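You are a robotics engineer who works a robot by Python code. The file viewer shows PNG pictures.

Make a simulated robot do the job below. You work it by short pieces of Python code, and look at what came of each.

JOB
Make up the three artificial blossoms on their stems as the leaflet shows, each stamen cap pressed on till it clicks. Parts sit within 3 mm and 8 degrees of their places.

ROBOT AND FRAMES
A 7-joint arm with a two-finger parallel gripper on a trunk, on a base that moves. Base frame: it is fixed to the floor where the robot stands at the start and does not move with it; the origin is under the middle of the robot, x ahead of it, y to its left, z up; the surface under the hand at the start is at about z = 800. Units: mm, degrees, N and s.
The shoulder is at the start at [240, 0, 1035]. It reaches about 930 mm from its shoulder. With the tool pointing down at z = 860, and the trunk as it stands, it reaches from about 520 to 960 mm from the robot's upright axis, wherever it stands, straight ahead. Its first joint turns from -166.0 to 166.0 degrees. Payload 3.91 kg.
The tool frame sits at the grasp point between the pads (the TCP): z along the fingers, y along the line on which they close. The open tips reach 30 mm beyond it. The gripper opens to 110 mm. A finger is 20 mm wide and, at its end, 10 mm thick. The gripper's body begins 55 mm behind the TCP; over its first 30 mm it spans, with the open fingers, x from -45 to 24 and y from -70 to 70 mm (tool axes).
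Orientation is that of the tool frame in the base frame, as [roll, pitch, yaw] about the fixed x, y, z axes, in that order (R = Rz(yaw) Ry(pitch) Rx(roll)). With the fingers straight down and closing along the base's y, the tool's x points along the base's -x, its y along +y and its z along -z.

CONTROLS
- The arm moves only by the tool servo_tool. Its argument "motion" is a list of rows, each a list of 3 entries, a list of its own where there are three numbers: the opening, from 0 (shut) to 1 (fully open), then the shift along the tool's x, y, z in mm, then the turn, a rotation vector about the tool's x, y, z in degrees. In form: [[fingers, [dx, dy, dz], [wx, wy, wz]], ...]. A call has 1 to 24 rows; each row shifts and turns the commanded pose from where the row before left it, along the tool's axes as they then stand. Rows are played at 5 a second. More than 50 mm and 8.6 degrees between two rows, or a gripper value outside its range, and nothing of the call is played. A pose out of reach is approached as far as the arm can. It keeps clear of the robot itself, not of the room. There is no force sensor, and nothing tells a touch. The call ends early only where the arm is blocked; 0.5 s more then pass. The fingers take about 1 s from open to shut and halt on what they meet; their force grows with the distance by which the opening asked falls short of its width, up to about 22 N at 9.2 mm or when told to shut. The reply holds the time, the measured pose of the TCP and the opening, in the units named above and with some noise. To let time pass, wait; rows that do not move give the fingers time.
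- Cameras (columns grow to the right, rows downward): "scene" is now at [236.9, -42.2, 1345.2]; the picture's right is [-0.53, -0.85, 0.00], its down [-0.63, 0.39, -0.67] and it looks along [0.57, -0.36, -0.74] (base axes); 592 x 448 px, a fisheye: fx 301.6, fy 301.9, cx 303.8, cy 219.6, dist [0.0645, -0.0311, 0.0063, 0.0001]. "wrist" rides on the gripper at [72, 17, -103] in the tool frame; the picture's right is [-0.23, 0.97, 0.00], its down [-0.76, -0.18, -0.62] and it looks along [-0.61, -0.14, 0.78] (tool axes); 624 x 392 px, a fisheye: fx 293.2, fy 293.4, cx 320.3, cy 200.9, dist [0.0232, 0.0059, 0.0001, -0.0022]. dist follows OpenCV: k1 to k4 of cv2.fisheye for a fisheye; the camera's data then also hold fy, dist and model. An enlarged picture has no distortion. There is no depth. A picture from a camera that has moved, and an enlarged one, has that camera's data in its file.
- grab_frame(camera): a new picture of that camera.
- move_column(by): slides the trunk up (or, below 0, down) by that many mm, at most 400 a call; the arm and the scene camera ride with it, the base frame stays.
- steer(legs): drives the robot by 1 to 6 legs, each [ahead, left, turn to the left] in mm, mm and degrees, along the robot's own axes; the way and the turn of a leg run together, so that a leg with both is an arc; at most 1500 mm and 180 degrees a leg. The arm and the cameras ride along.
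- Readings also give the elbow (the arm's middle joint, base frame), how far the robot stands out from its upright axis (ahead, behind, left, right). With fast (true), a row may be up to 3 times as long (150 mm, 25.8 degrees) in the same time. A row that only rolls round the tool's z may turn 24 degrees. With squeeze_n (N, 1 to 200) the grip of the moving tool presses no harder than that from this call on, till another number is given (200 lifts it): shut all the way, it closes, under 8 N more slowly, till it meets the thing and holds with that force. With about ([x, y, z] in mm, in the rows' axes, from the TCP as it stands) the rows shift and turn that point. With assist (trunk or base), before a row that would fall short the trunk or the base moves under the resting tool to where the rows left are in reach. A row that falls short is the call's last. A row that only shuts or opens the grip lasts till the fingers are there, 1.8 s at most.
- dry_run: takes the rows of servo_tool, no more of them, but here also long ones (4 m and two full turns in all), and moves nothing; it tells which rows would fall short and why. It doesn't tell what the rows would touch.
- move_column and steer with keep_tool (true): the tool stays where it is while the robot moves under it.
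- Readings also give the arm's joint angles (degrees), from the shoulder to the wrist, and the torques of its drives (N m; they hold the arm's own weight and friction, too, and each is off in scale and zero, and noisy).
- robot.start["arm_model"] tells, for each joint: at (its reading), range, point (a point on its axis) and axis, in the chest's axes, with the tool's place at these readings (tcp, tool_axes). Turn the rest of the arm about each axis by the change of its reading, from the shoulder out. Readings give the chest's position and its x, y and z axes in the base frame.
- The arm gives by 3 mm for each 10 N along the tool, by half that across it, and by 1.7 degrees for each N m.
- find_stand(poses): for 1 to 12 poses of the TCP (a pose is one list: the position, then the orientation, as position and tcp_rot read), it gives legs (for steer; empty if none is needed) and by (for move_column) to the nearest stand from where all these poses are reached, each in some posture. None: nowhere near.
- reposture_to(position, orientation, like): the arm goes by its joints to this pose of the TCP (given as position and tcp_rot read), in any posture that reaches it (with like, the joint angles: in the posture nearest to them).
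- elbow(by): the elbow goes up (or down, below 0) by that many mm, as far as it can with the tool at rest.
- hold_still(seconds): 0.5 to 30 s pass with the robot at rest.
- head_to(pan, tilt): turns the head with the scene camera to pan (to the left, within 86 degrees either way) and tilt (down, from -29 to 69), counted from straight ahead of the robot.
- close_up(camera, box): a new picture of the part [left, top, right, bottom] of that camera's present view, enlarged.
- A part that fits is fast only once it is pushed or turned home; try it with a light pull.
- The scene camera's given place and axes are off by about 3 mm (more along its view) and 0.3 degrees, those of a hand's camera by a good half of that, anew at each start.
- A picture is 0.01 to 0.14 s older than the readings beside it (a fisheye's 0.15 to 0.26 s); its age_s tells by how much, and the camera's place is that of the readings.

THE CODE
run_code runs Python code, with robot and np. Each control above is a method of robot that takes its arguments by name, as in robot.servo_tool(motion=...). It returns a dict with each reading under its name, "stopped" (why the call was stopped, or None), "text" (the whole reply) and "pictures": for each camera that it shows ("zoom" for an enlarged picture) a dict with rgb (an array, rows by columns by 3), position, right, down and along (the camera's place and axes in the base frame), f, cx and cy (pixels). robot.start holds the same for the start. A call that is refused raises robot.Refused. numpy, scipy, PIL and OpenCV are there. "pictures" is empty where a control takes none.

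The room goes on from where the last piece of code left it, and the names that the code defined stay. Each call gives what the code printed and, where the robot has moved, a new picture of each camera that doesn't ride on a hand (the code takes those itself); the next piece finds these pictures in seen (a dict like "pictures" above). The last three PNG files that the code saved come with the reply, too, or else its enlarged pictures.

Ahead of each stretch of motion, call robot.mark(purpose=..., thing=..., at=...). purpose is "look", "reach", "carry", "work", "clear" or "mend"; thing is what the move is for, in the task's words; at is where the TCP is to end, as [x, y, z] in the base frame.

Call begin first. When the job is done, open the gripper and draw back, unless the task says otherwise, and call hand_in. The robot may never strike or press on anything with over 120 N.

Request:
begin()

```text
The code runs in /workdir/runs/start0.
time: 0.0
position: [546.0, -102.4, 1127.8]
tcp_rot: [179.9, 0.0, -179.9]
opening: 110.0
joint angles: [-44.9, 108.5, 50.6, 116.4, 53.0, 113.4, 93.9]
joint torques: [0.37, 11.96, -6.45, -3.5, 0.04, 0.01, -0.16]
elbow: [495.7, 217.5, 1171.5]
trunk travel left (down, up): [-550.0, 132.0]
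robot x, y, heading: [-1.6, 0.6, 0.0]
stands out: [595.0, 340.0, 340.0, 340.0]
chest position: [139.5, 0.2, 1034.9]
chest axes: [[1.0, 0.0, 0.0], [0.0, 1.0, 0.0], [0.0, 0.0, 1.0]]
head pan, tilt: [-32.2, 47.7]
at 0 s; pictures: scene
```

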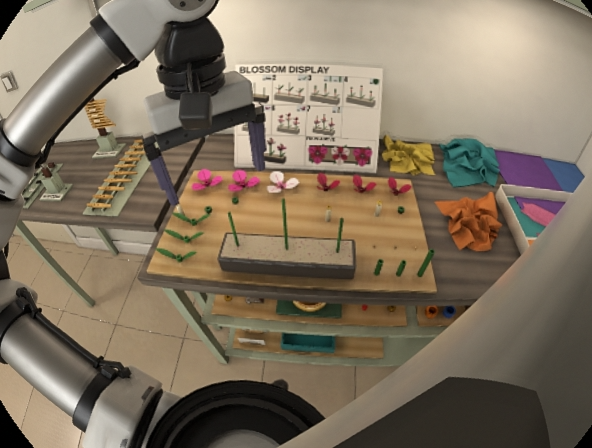

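```python
import cv2, json
from PIL import Image
print(robot.start.keys())
for k,v in robot.start.items():
    if k not in ('pictures','text'): print(k, v)
def save(p,name):
    Image.fromarray(p['rgb']).save(name)
r=robot.close_up(camera='scene', box=[225,55,390,180]); z1=r['pictures']['zoom']; save(z1,'z1.png'); print({k:v for k,v in z1.items() if k!='rgb'}, z1['rgb'].shape)
r=robot.close_up(camera='scene', box=[140,150,440,310]); z2=r['pictures']['zoom']; save(z2,'z2.png')
r=robot.grab_frame(camera='wrist'); w0=r['pictures']['wrist']; save(w0,'w0.png'); print({k:v for k,v in w0.items() if k!='rgb'})
```

```text
dict_keys(['stopped', 'text', 'time', 'position', 'tcp_rot', 'opening', 'joint angles', 'joint torques', 'elbow', 'trunk travel left (down, up)', 'robot x, y, heading', 'stands out', 'chest position', 'chest axes', 'head pan, tilt', 'pictures', 'arm_model'])
stopped None
time 0.0
position [546.0, -102.4, 1127.8]
tcp_rot [179.9, 0.0, -179.9]
opening 110.0
joint angles [-44.9, 108.5, 50.6, 116.4, 53.0, 113.4, 93.9]
joint torques [0.37, 11.96, -6.45, -3.5, 0.04, 0.01, -0.16]
elbow [495.7, 217.5, 1171.5]
trunk travel left (down, up) [-550.0, 132.0]
robot x, y, heading [-1.6, 0.6, 0.0]
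stands out [595.0, 340.0, 340.0, 340.0]
chest position [139.5, 0.2, 1034.9]
chest axes [[1.0, 0.0, 0.0], [0.0, 1.0, 0.0], [0.0, 0.0, 1.0]]
head pan, tilt [-32.2, 47.7]
arm_model {'at': [-44.93, 108.53, 50.62, 116.4, 53.01, 113.41, 93.93], 'range': [[-164.0, 164.0], [-66.0, 124.0], [-147.0, 147.0], [2.0, 147.0], [-164.0, 164.0], [-115.0, 115.0], [-172.0, 172.0]], 'point': [[100.0, 0.0, 100.0], [100.0, 0.0, 0.0], [172.5, 72.3, 34.3], [355.9, 216.7, 135.6], [390.6, 121.6, 200.9], [406.0, -102.5, 298.2], [406.0, -102.5, 228.2]], 'axis': [[0.0, 0.0, -1.0], [0.7063, -0.7079, 0.0], [0.6712, 0.6697, 0.3178], [0.622, -0.2756, -0.7329], [0.0627, -0.9155, 0.3974], [0.9977, 0.0683, 0.0001], [0.0001, -0.0002, -1.0]], 'slides': [False, False, False, False, False, False, False], 'tcp': [406.0, -102.5, 93.2], 'tool_axes': [[-1.0, 0.0001, -0.0001], [0.0001, 1.0, -0.0002], [0.0001, -0.0002, -1.0]]}
{'position': array([ 236.9,  -42.2, 1345.2]), 'right': array([-0.5328, -0.8463,  0.    ]), 'down': array([-0.626 ,  0.3941, -0.6728]), 'along': array([ 0.5694, -0.3585, -0.7398]), 'f': 967.9, 'cx': 281.7, 'cy': 655.1, 'age_s': 0.194} (592, 592, 3)
{'position': array([ 473.9,  -84.4, 1229.7]), 'right': array([2.262e-01, 9.741e-01, 9.000e-04]), 'down': array([ 0.7622, -0.1775,  0.6225]), 'along': array([ 0.6065, -0.14  , -0.7827]), 'f': 293.2, 'cx': 320.3, 'cy': 200.9, 'fy': 293.4, 'dist': array([ 0.0232,  0.0059,  0.0001, -0.0022]), 'model': 'fisheye', 'age_s': 0.207}
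at 0 s; pictures: z1.png, z2.png, w0.png
```

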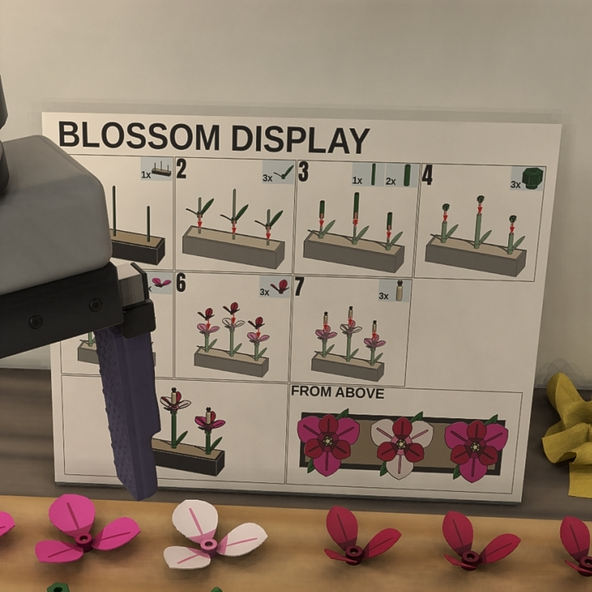

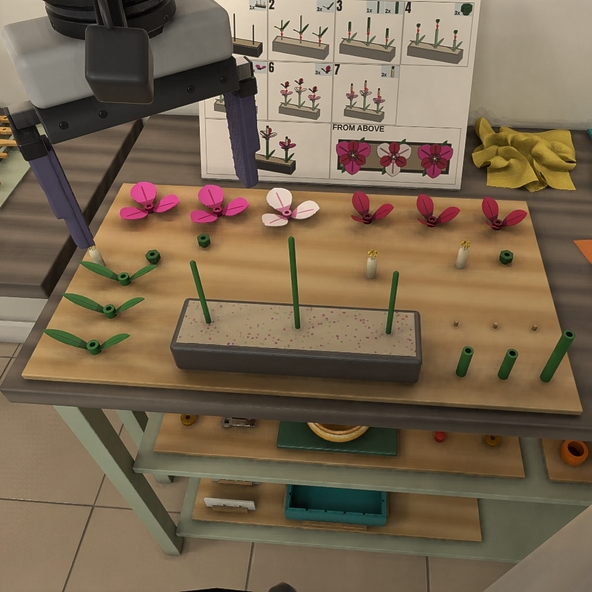

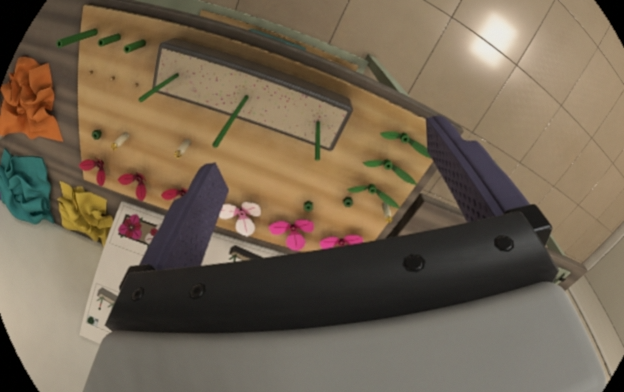

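```python
def zoom(cam,box,name=None,scale=1):
    r=robot.close_up(camera=cam, box=box); z=r['pictures']['zoom']
    if name:
        im=Image.fromarray(z['rgb'])
        if scale!=1: im=im.resize((int(im.width*scale),int(im.height*scale)),Image.LANCZOS)
        im.save(name)
    return z
zA=zoom('scene',[302,122,382,182],'z1.png',2)
zB=zoom('scene',[250,68,325,140],'z2.png',2)
zC=zoom('scene',[305,68,385,140],'z3.png',2)
print(zA['f'],zA['rgb'].shape)
```

```text
2126.9 (592, 592, 3)
at 0 s; pictures: z1.png, z2.png, z3.png
```

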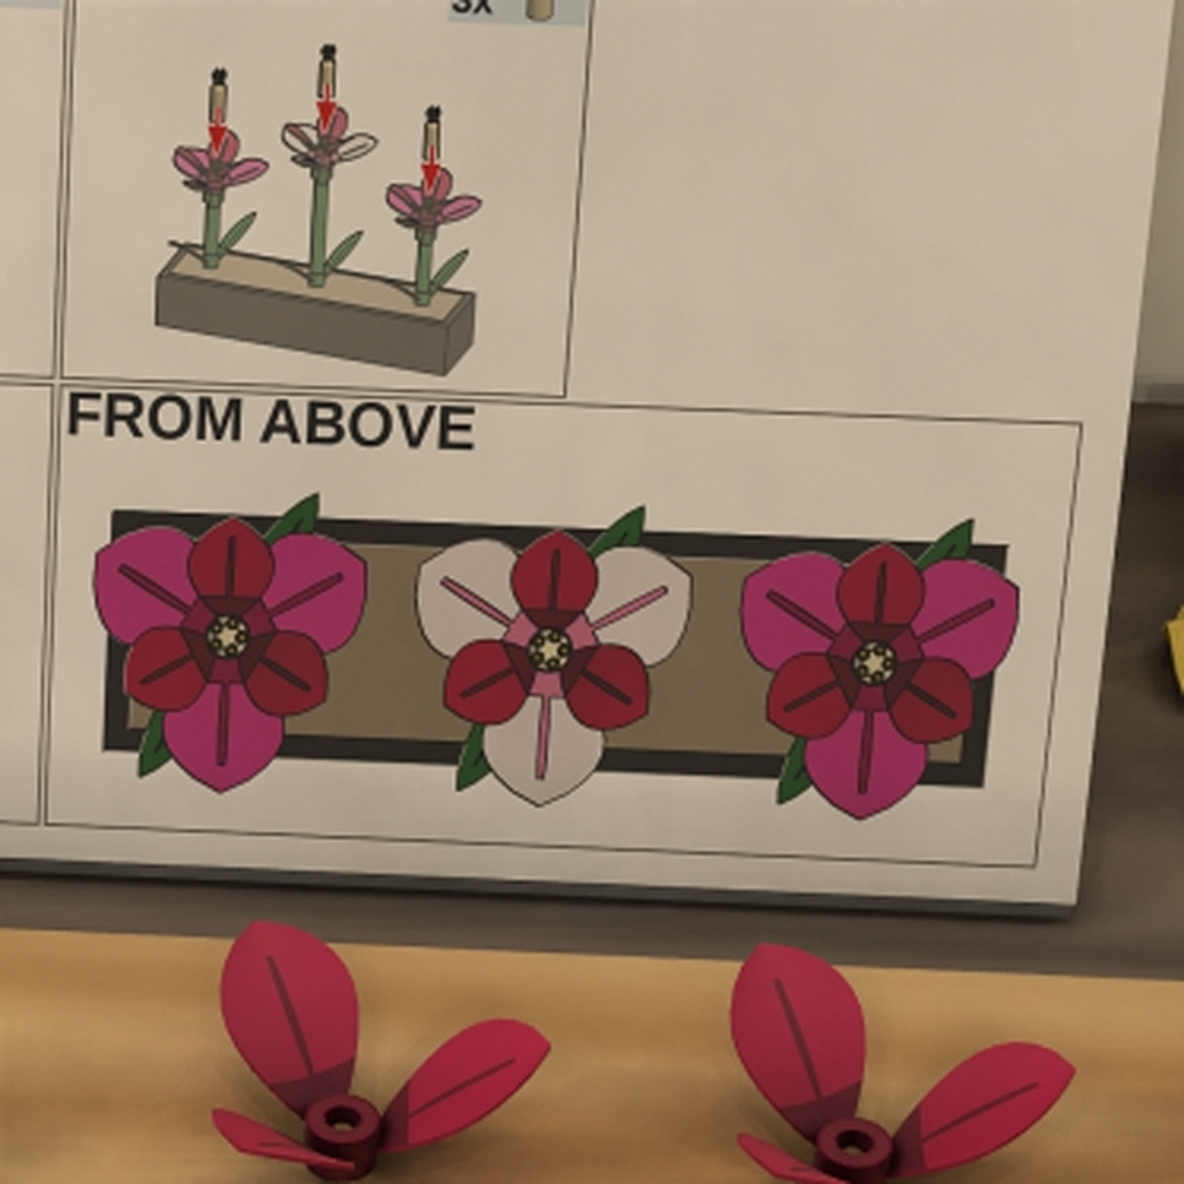

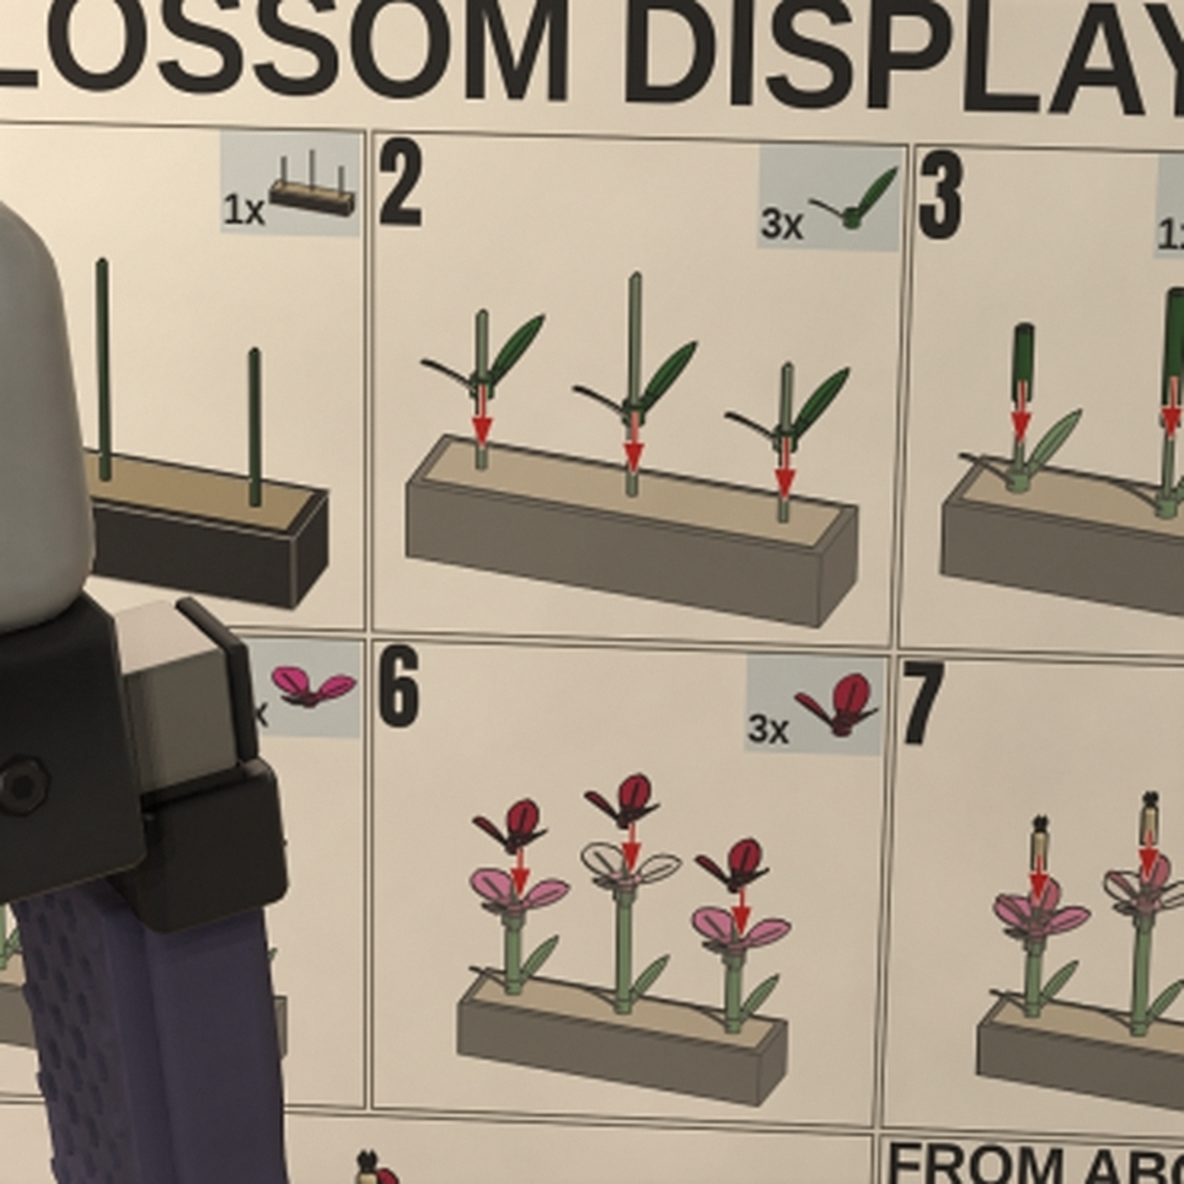

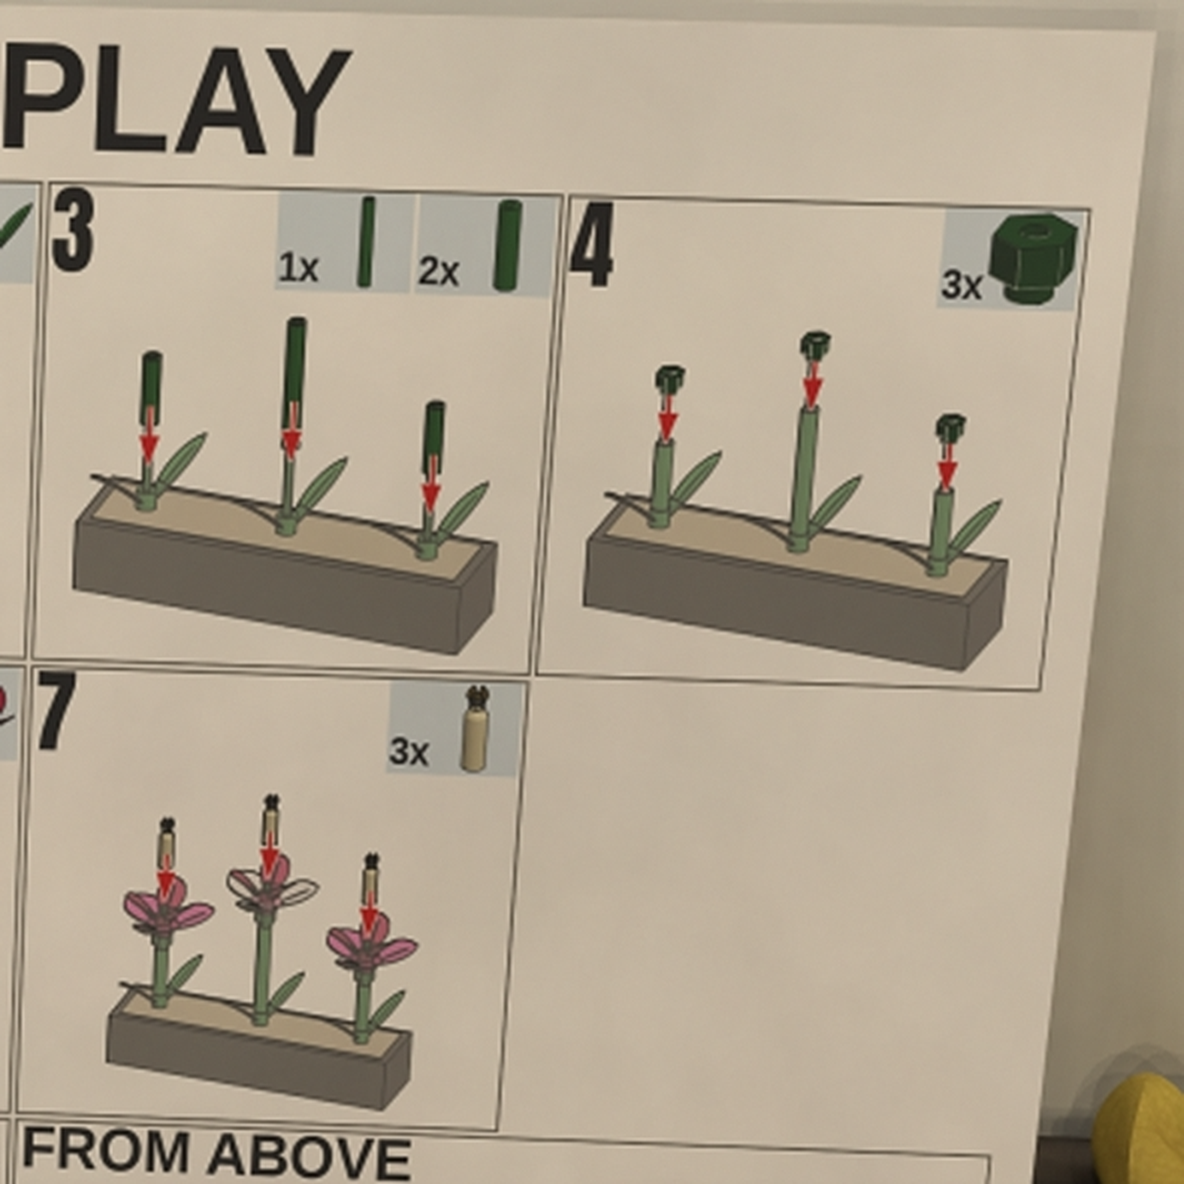

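```python
zL=zoom('scene',[150,190,230,270],'z1.png',2)
zR=zoom('scene',[360,200,445,285],'z2.png',2)
zM=zoom('scene',[185,155,305,225],'z3.png',2)
```

```text
at 0 s; pictures: z1.png, z2.png, z3.png
```

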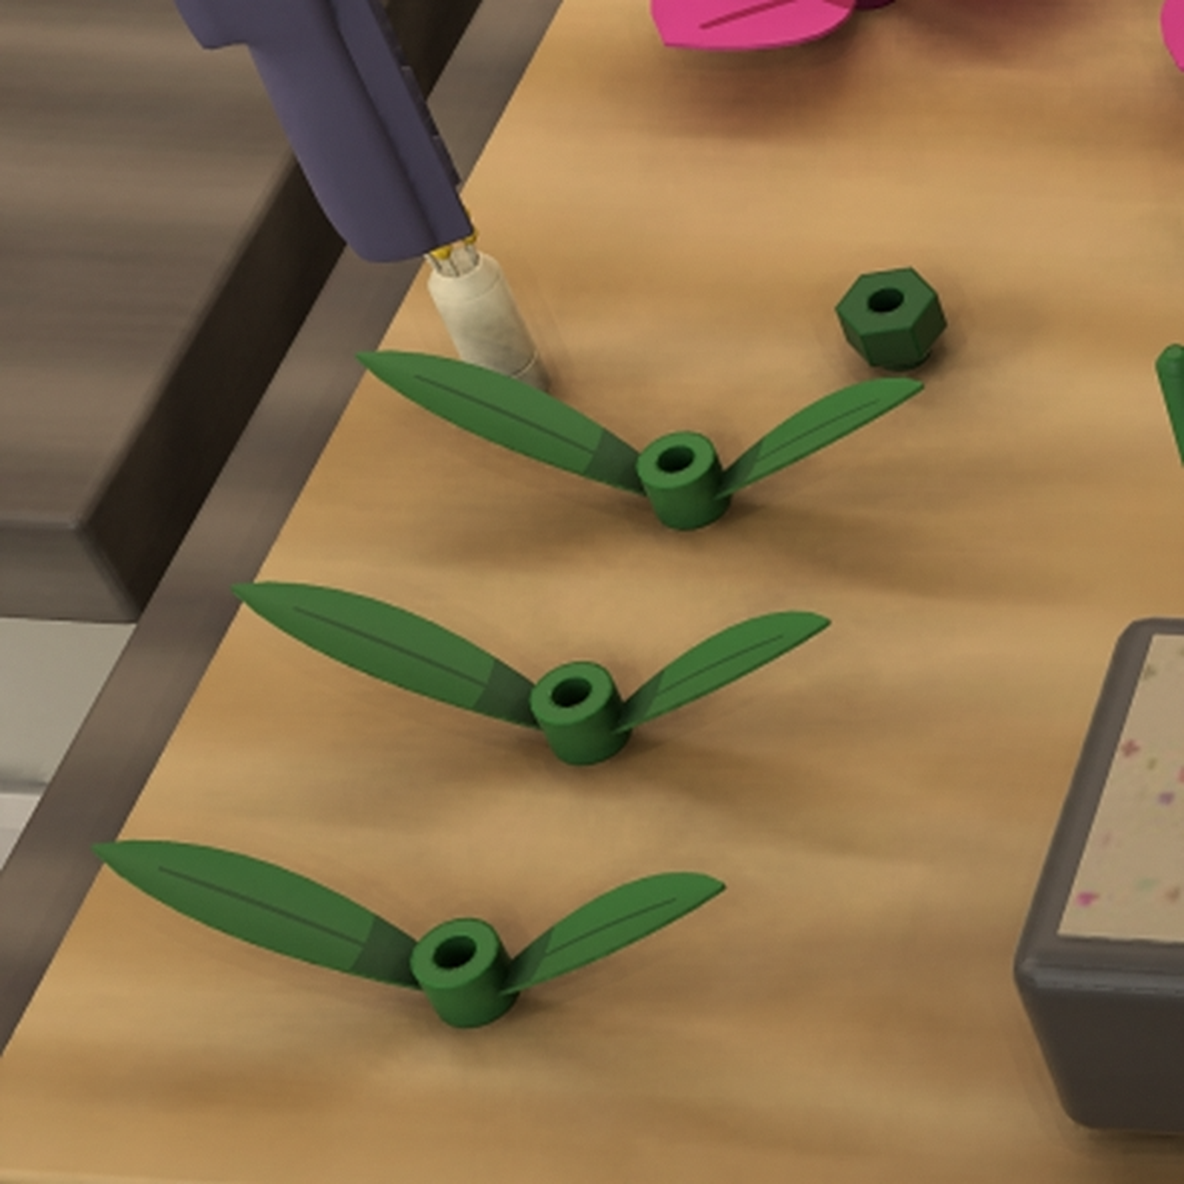

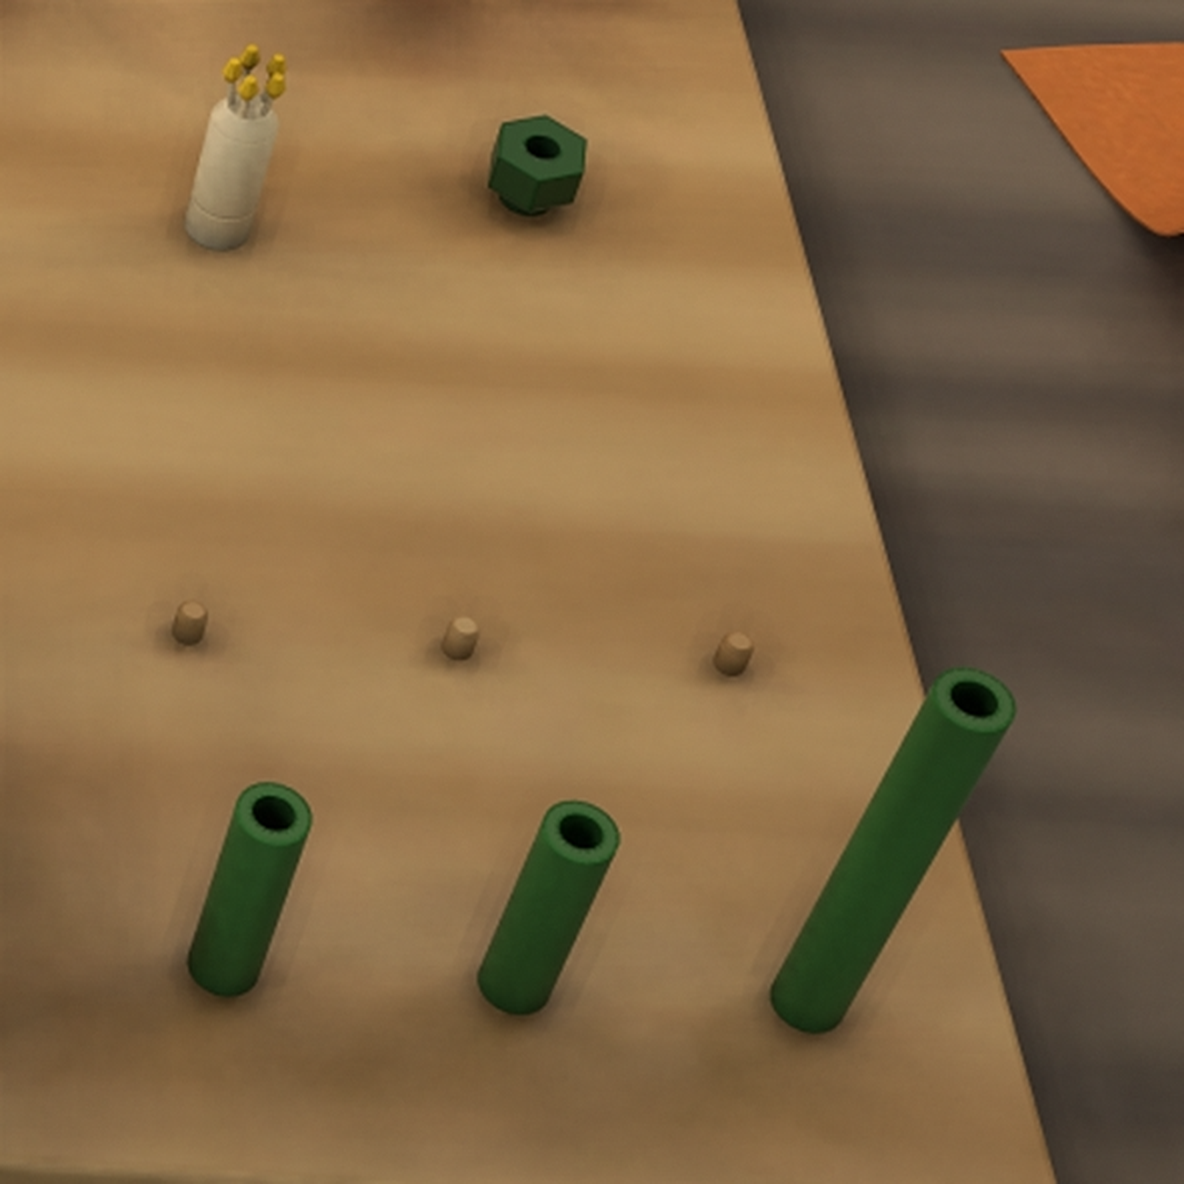

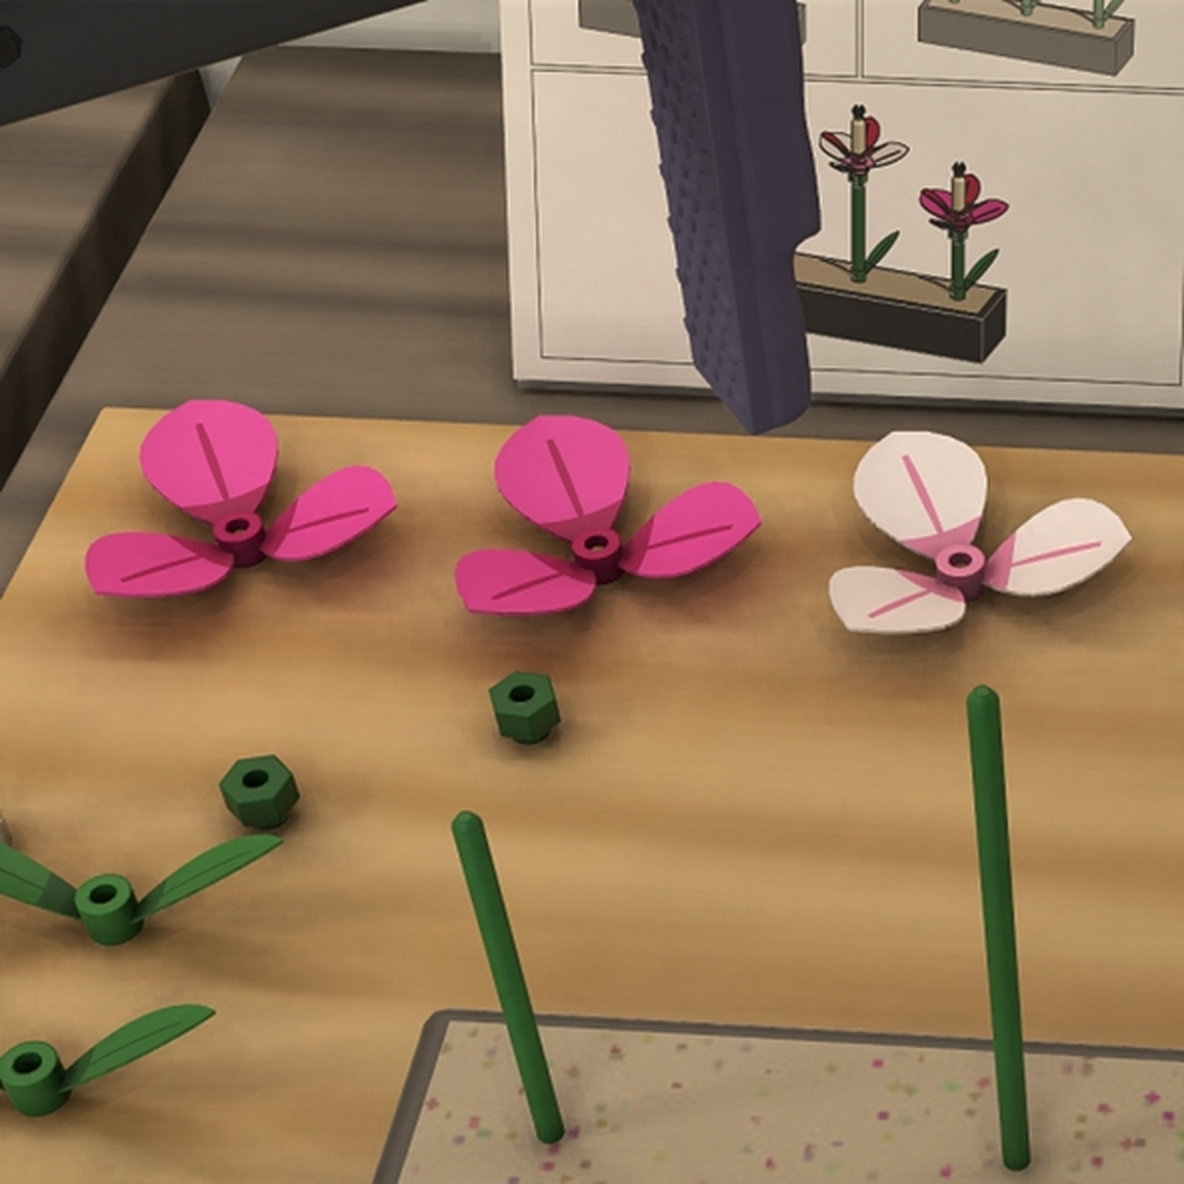

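```python
from scipy.spatial.transform import Rotation as Rot
def ray(p,u,v):
    if p.get('model')=='fisheye':
        K=np.array([[p['f'],0,p['cx']],[0,p['fy'],p['cy']],[0,0,1]])
        x,y=cv2.fisheye.undistortPoints(np.array([[[u,v]]],float),K,np.array(p['dist'],float))[0,0]
    else:
        x=(u-p['cx'])/p['f']; y=(v-p['cy'])/p['f']
    d=x*np.array(p['right'])+y*np.array(p['down'])+np.array(p['along'])
    return np.array(p['position'],float), d/np.linalg.norm(d)
def proj(p,X):
    X=np.atleast_2d(np.array(X,float))-p['position']
    c=np.stack([X@p['right'],X@p['down'],X@p['along']],1)
    if p.get('model')=='fisheye':
        r=np.hypot(c[:,0],c[:,1]); th=np.arctan2(r,c[:,2]); k=p['dist']
        td=th*(1+k[0]*th**2+k[1]*th**4+k[2]*th**6+k[3]*th**8)
        s=td/np.maximum(r,1e-9)
        out=np.stack([p['f']*c[:,0]*s+p['cx'],p['fy']*c[:,1]*s+p['cy']],1)
    else:
        out=np.stack([p['f']*c[:,0]/c[:,2]+p['cx'],p['f']*c[:,1]/c[:,2]+p['cy']],1)
    return out[0] if len(out)==1 else out
def onz(p,u,v,z):
    o,d=ray(p,u,v); return o+d*(z-o[2])/d[2]
def tri(rays):
    A=np.zeros((3,3));b=np.zeros(3)
    for o,d in rays:
        M=np.eye(3)-np.outer(d,d);A+=M;b+=M@o
    X=np.linalg.solve(A,b)
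    return X,[float(np.linalg.norm(np.cross(X-o,d))) for o,d in rays]
np.set_printoptions(precision=2,suppress=True,linewidth=160)
wL=zoom('wrist',[340,115,450,225],'z1.png',2)
wR=zoom('wrist',[50,15,200,165],'z2.png',2)
wM=zoom('wrist',[195,80,365,260],'z3.png',2)
print(wL['rgb'].shape,wL['f'])
```

```text
(624, 624, 3) 1493.8
at 0 s; pictures: z1.png, z2.png, z3.png
```

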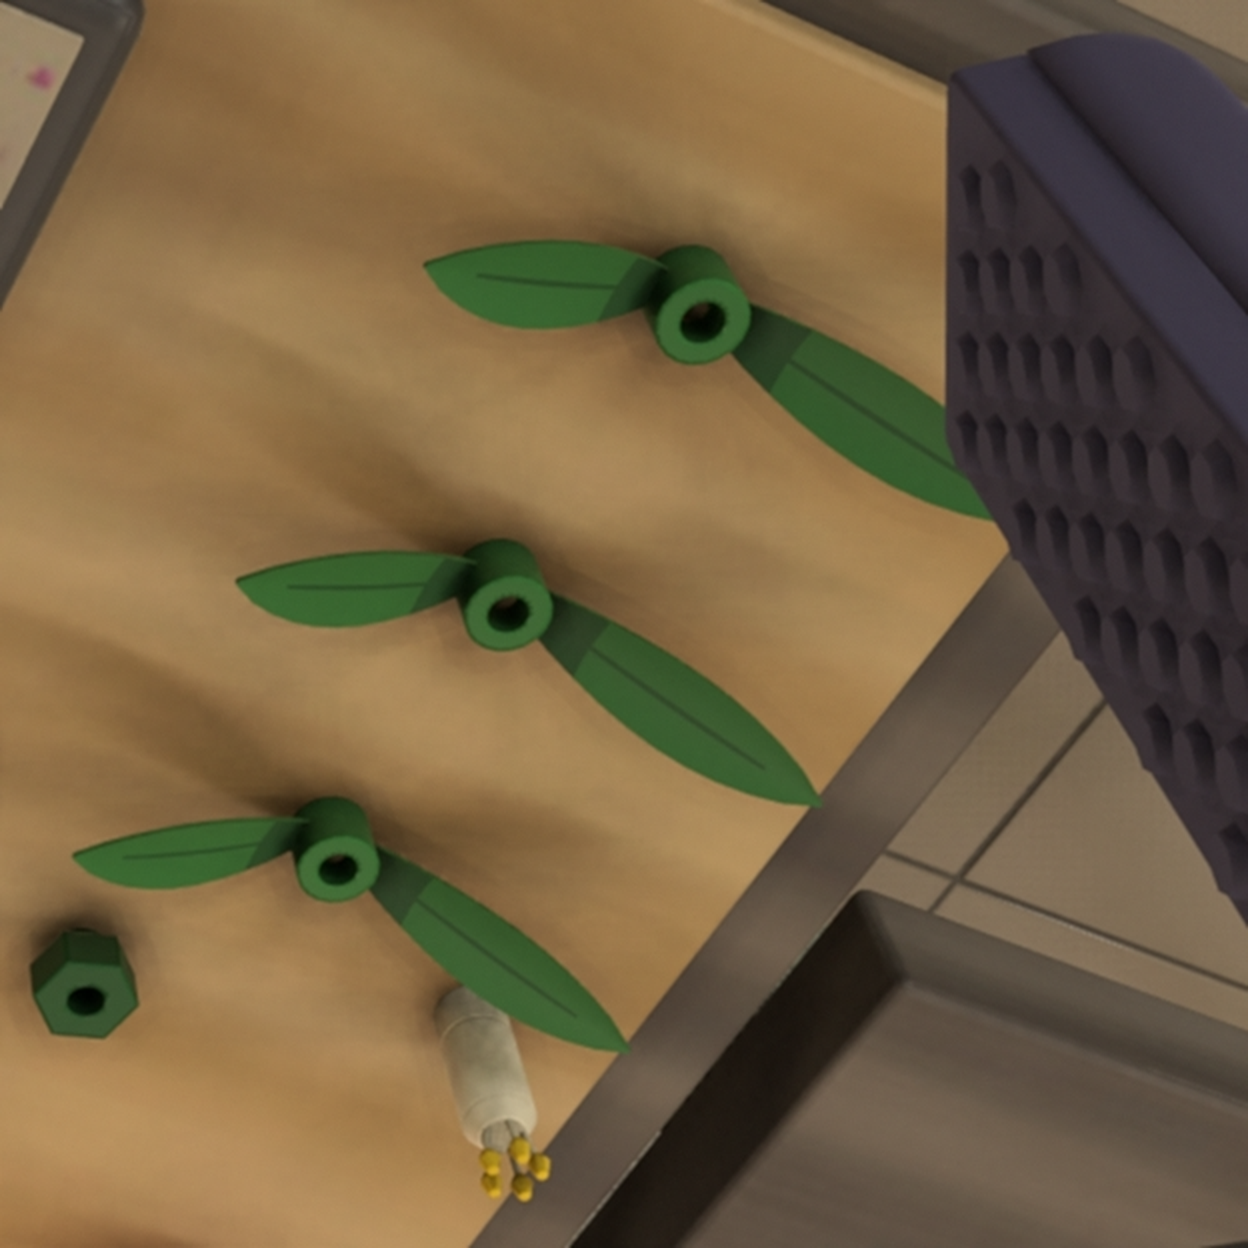

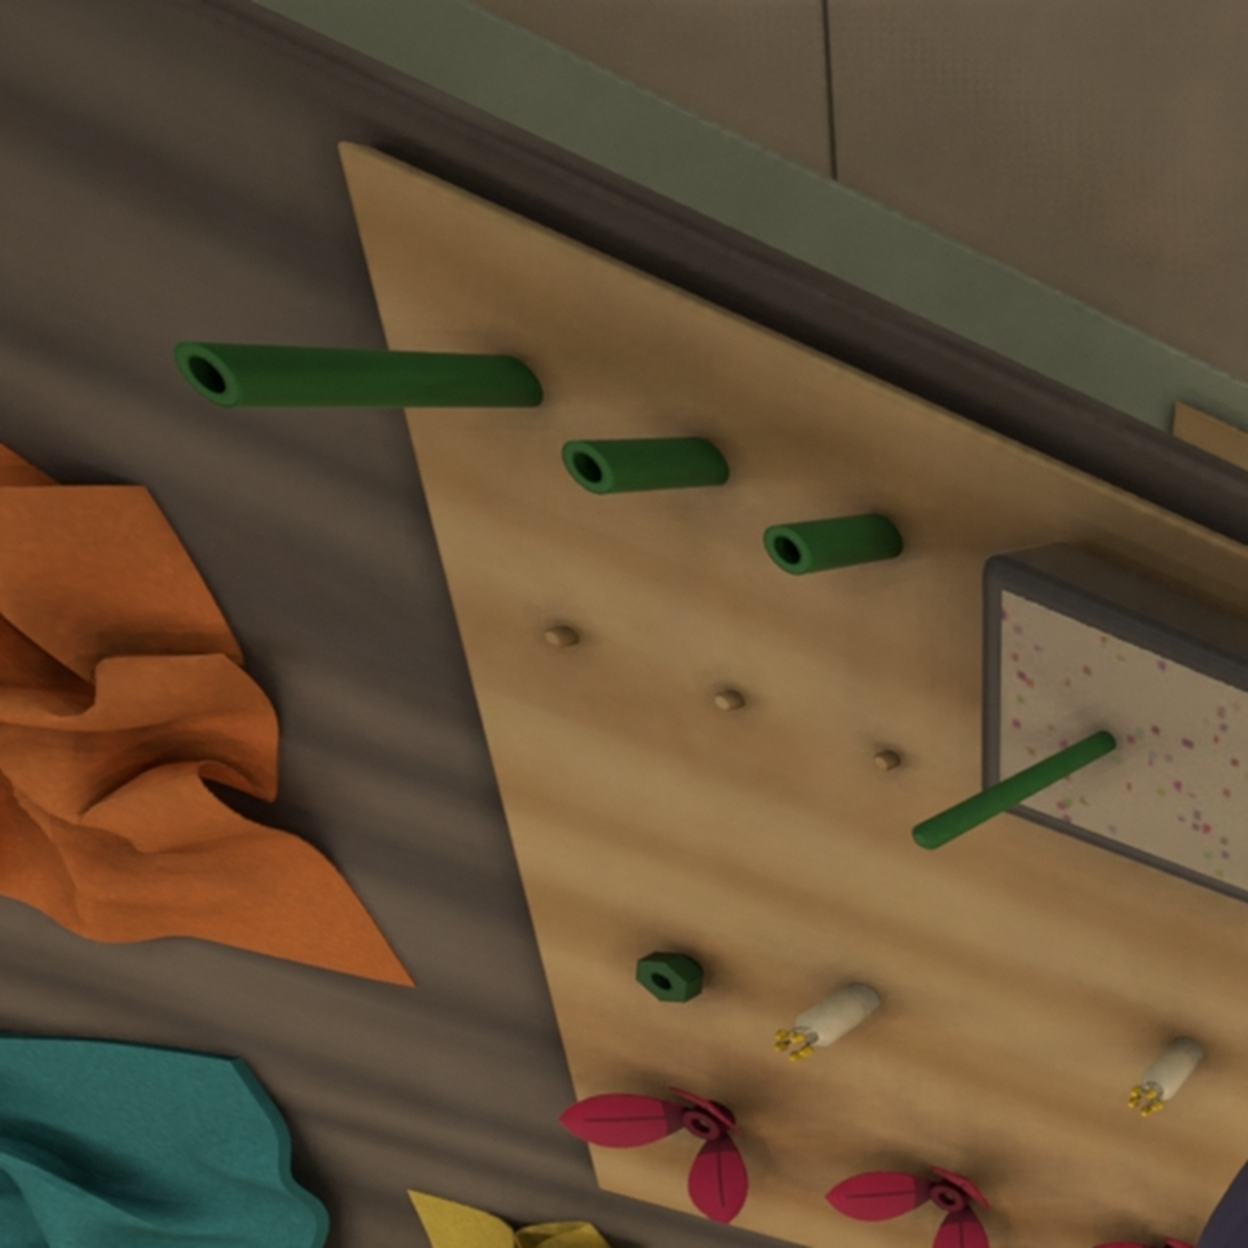

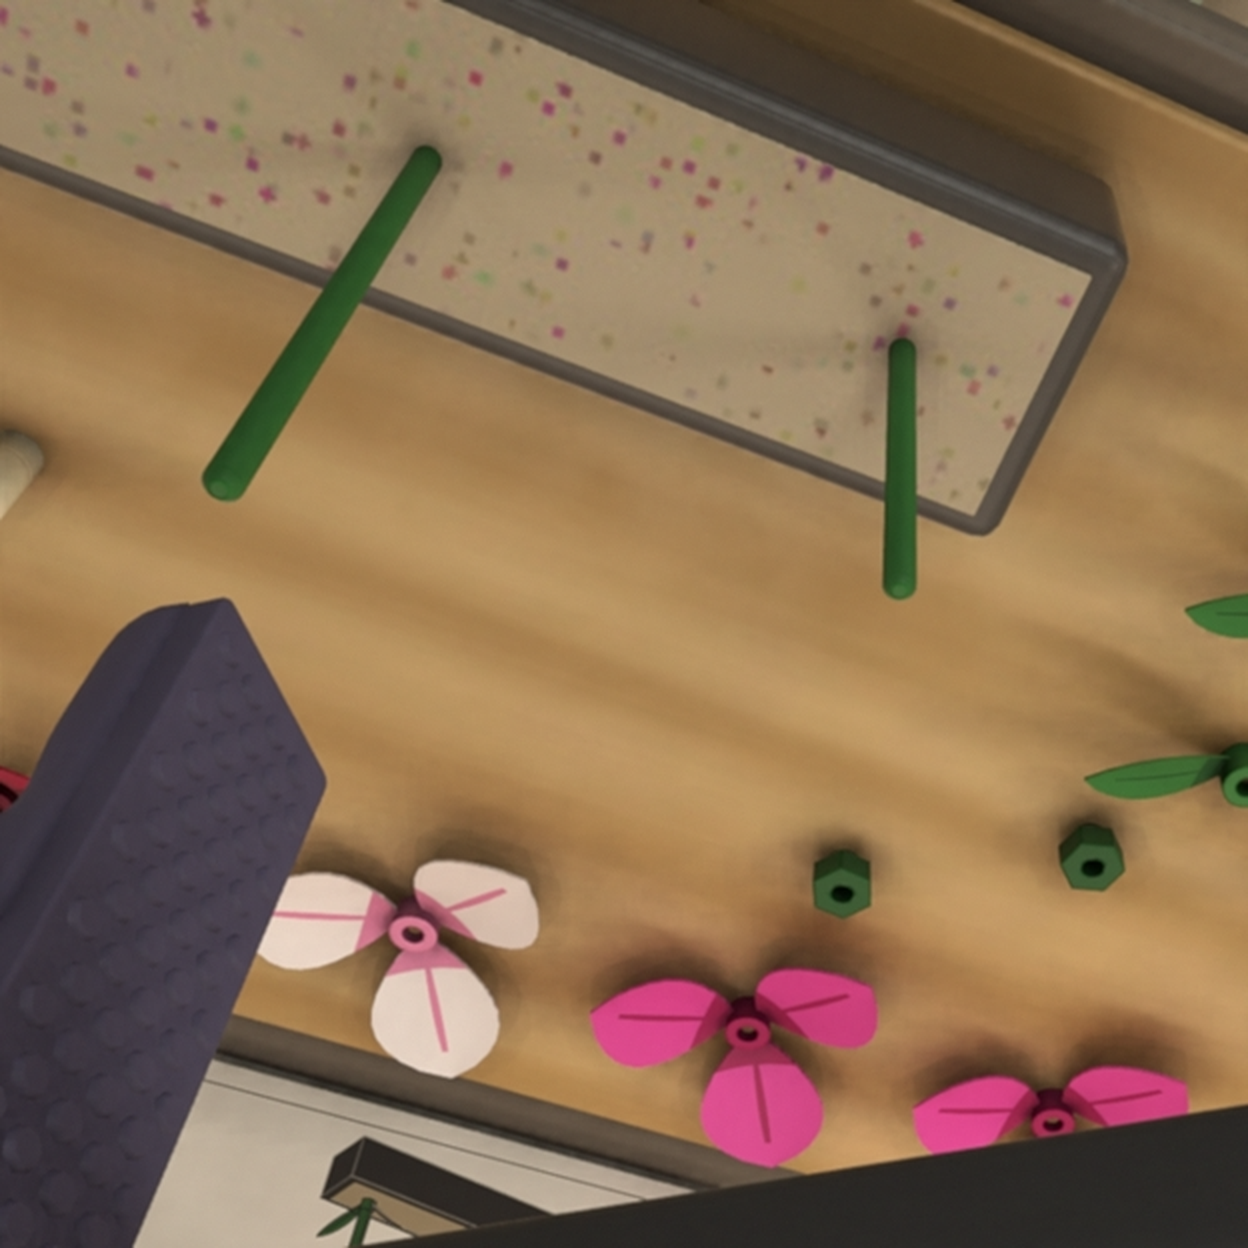

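```python
def r2(p,u,v,s=2): return ray(p,(u+0.5)/s-0.5,(v+0.5)/s-0.5)
pairs={
'leafA':((zL,454,953),(wL,703,319)),
'leafB':((zL,571,692),(wL,508,611)),
'leafC':((zL,675,459),(wL,338,868)),
'leafA_tipR':((zL,725,886),(wL,424,265)),
'leafB_tipR':((zL,831,622),(wL,236,581)),
'leafB_tipL':((zL,233,590),(wL,822,803)),
'leafC_tipR':((zL,924,385),(wL,73,857)),
'leafC_tipL':((zL,356,356),(wL,630,1050)),
'cal1':((zL,885,300),(wL,86,999)),
'cal2':((zM,521,693),(wM,842,893)),
'cal3':((zR,542,147),(wR,661,981)),
'slv1':((zR,273,813),(wR,787,550)),
'slv2':((zR,580,832),(wR,585,467)),
'slv3':((zR,974,699),(wR,207,374)),
'peg1':((zR,192,610),(wR,883,761)),
'peg2':((zR,464,626),(wR,723,701)),
'peg3':((zR,738,641),(wR,554,636)),
'stemL':((zM,466,816),(wM,899,588)),
'stemM':((zM,982,690),(wM,219,487)),
'stemLb':((zM,551,1134),(wM,902,350)),
'stemMb':((zM,1016,1161),(wM,428,158)),
'out1':((zM,237,525),(wM,1053,1124)),
'out2':((zM,596,543),(wM,748,1033)),
'outW':((zM,959,560),(wM,413,934)),
'out2_tipR':((zM,762,522),(wM,591,1018)),
'out2_tipB':((zM,541,416),(wM,771,1166)),
'out2_tipL':((zM,469,611),(wM,876,988)),
'cap3top':((zR,256,72),(wR,792,1044)),
}
P={}
for k,(a,b) in pairs.items():
    X,e=tri([r2(*a),r2(*b)]); P[k]=X; print(k,X,np.round(e,2))
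zI=zoom('scene',[305,160,420,230],'z1.png',2)
zT=zoom('scene',[210,185,365,290],'z2.png',2)
```

```text
leafA [703.96   1.17 810.85] [2.94 2.94]
leafB [750.92 -31.9  808.61] [3.1 3.1]
leafC [800.59 -65.11 803.93] [3.27 3.27]
leafA_tipR [675.72 -41.52 830.82] [2.71 2.71]
leafB_tipR [724.41 -75.09 826.63] [2.92 2.92]
leafB_tipL [779.24  10.38 836.15] [3.71 3.71]
leafC_tipR [ 775.94 -109.38  820.62] [2.98 2.98]
leafC_tipL [825.89 -22.43 834.75] [3.77 3.77]
cal1 [ 825.01 -113.87  798.47] [3.09 3.09]
cal2 [ 827.87 -192.13  787.44] [2.11 2.11]
cal3 [ 551.35 -539.19  805.01] [1.41 1.41]
slv1 [ 443.24 -359.1   841.19] [0.67 0.67]
slv2 [ 413.92 -398.36  842.28] [1.17 1.17]
slv3 [ 384.97 -437.53  883.68] [1.2 1.2]
peg1 [ 501.75 -402.76  799.17] [0.23 0.23]
peg2 [ 472.32 -442.33  800.02] [0.69 0.69]
peg3 [ 442.92 -481.42  800.97] [0.74 0.74]
stemL [ 636.6  -126.87  942.93] [1.79 1.79]
stemM [ 573.59 -212.53  985.32] [0.09 0.09]
stemLb [ 635.74 -126.6   840.64] [1.75 1.75]
stemMb [ 572.59 -211.76  841.65] [0.71 0.71]
out1 [ 949.44 -148.44  782.96] [3.59 3.59]
out2 [ 897.51 -244.25  768.53] [1.83 1.83]
outW [ 819.7  -332.33  779.23] [0.13 0.13]
out2_tipR [ 874.45 -291.96  772.74] [0.6 0.6]
out2_tipB [ 969.31 -256.56  765.01] [1.84 1.84]
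out2_tipL [ 873.12 -193.33  783.31] [3.04 3.04]
cap3top [ 578.76 -479.27  834.51] [1.14 1.14]
at 0 s; pictures: z1.png, z2.png
```

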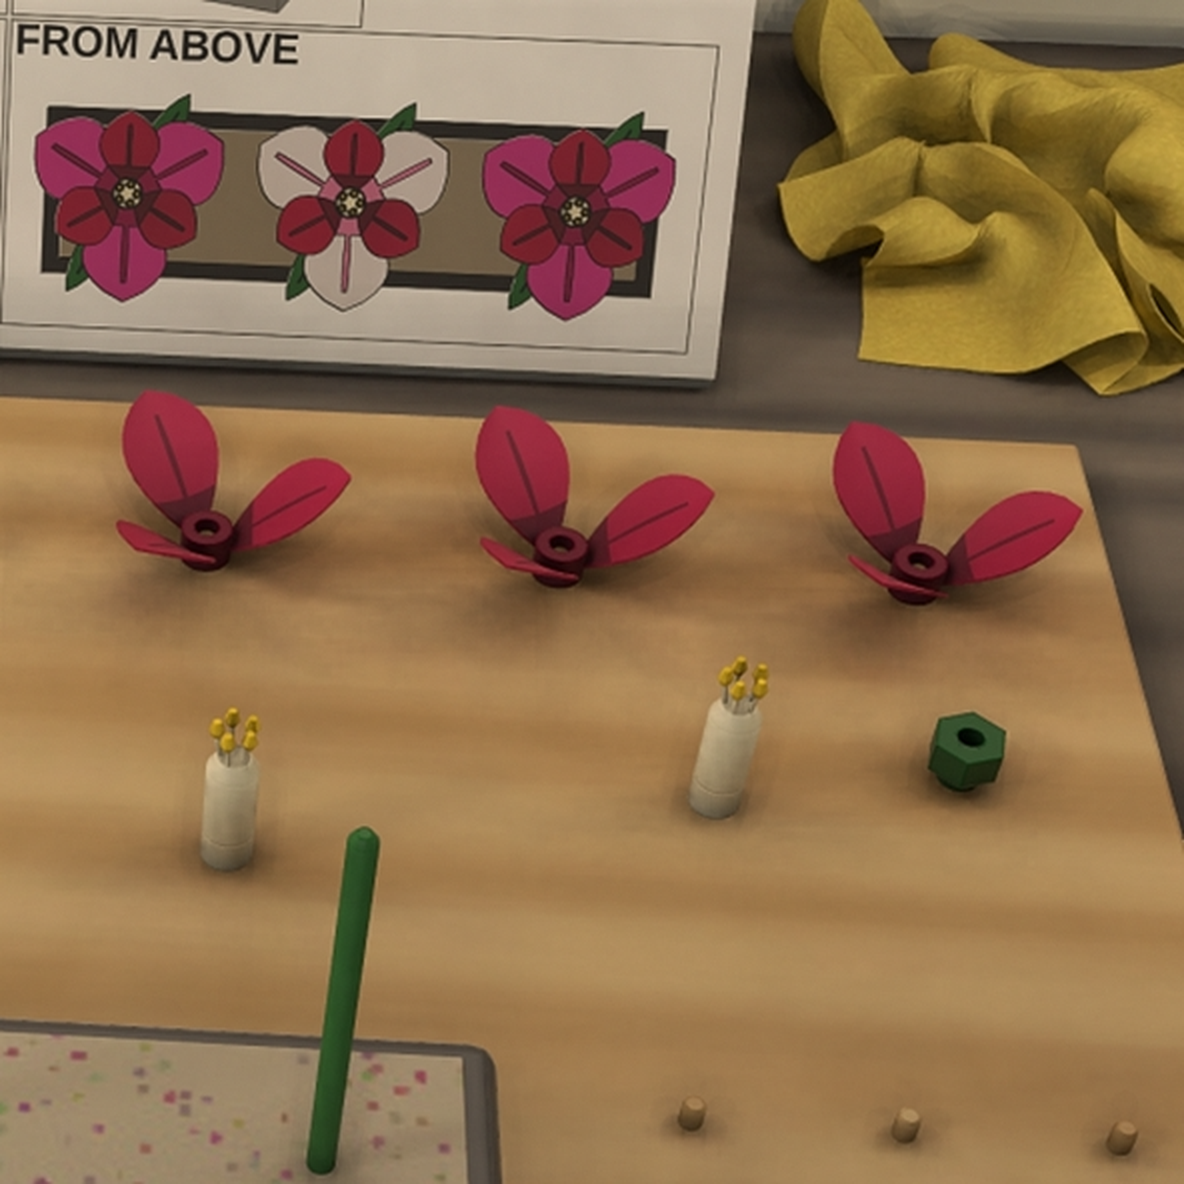

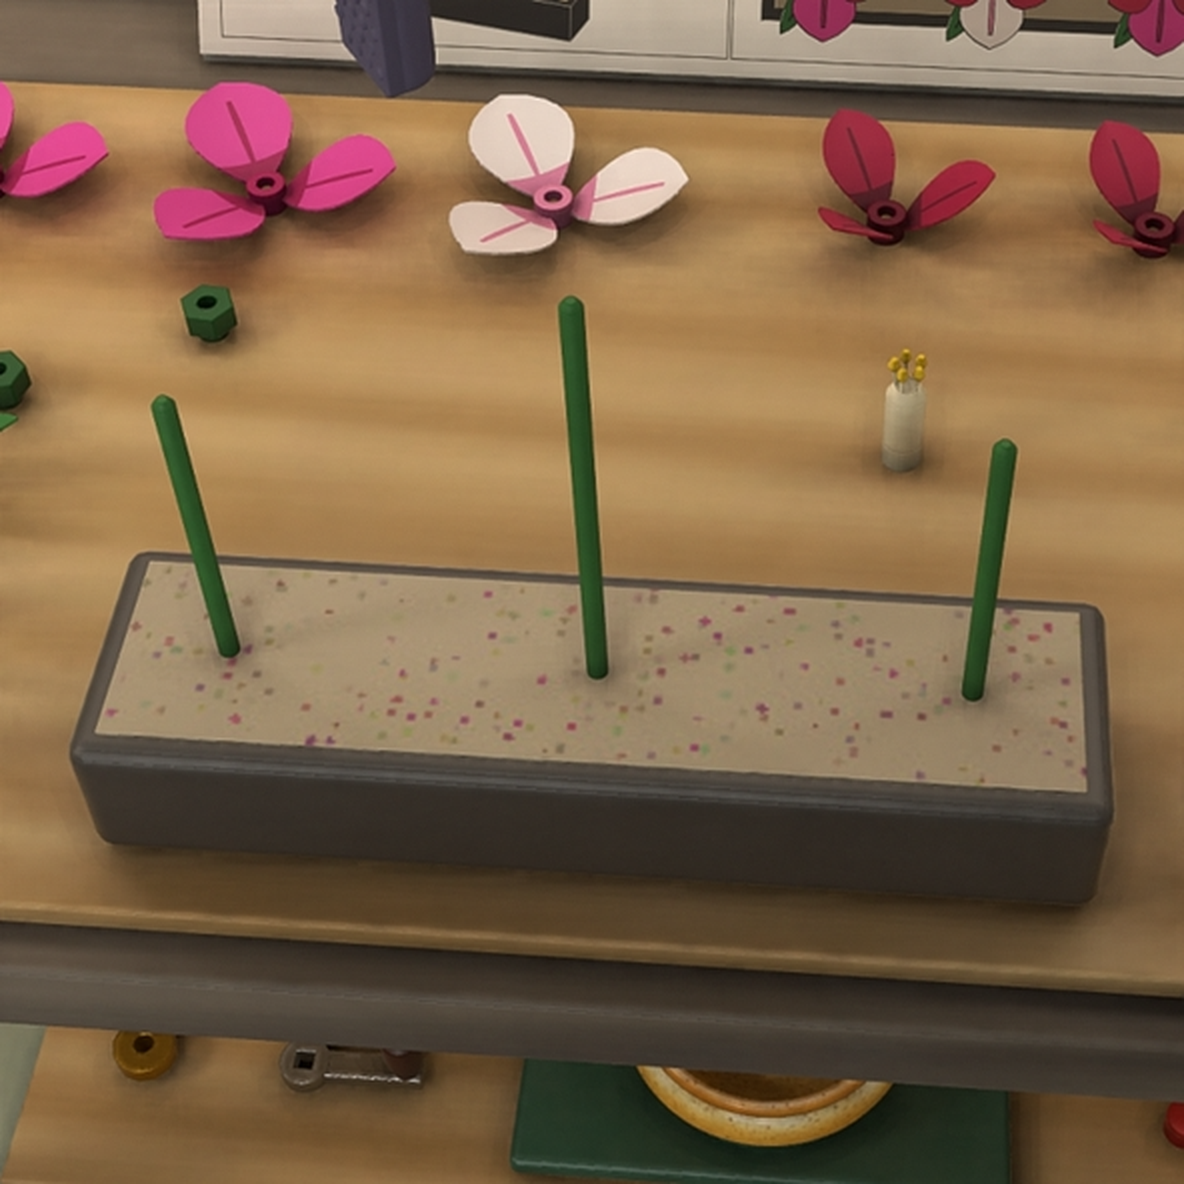

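```python
for i in range(4):
    r=robot.grab_frame(camera='wrist'); p=r['pictures']['wrist']
    print({k:v for k,v in r.items() if k not in('pictures','text')} if i==0 else '', p['position'],p['along']*1000)
print(r['text'])
for i in range(3):
    r=robot.grab_frame(camera='scene'); p=r['pictures']['scene']; print(p['position'],p['along']*1000)
s0=p
r=robot.dry_run(motion=[[0.4,[0,0,10],[0,0,0]]]); print(r)
zG=zoom('scene',[130,20,290,215],'z1.png',2)
z4=zoom('scene',[343,76,380,110],'z2.png',2)
z5=zoom('scene',[306,140,376,170],'z3.png',2)
print(z4['f'],z5['f'])
```

```text
{'stopped': None, 'taken': ''} [ 473.9  -84.4 1229.7] [ 606.5 -140.  -782.7]
 [ 473.9  -84.4 1229.7] [ 606.5 -140.  -782.7]
 [ 473.9  -84.4 1229.7] [ 606.5 -140.  -782.7]
 [ 473.9  -84.4 1229.7] [ 606.5 -140.  -782.7]
taken
[ 236.9  -42.2 1345.2] [ 569.4 -358.5 -739.8]
[ 236.9  -42.2 1345.2] [ 569.4 -358.5 -739.8]
[ 236.9  -42.2 1345.2] [ 569.4 -358.5 -739.8]
{'stopped': None, 'text': 'every row is in reach', 'every row is in reach': '', 'pictures': {}}
2208.4 2208.4
at 0 s; pictures: scene, z1.png, z2.png, z3.png
```

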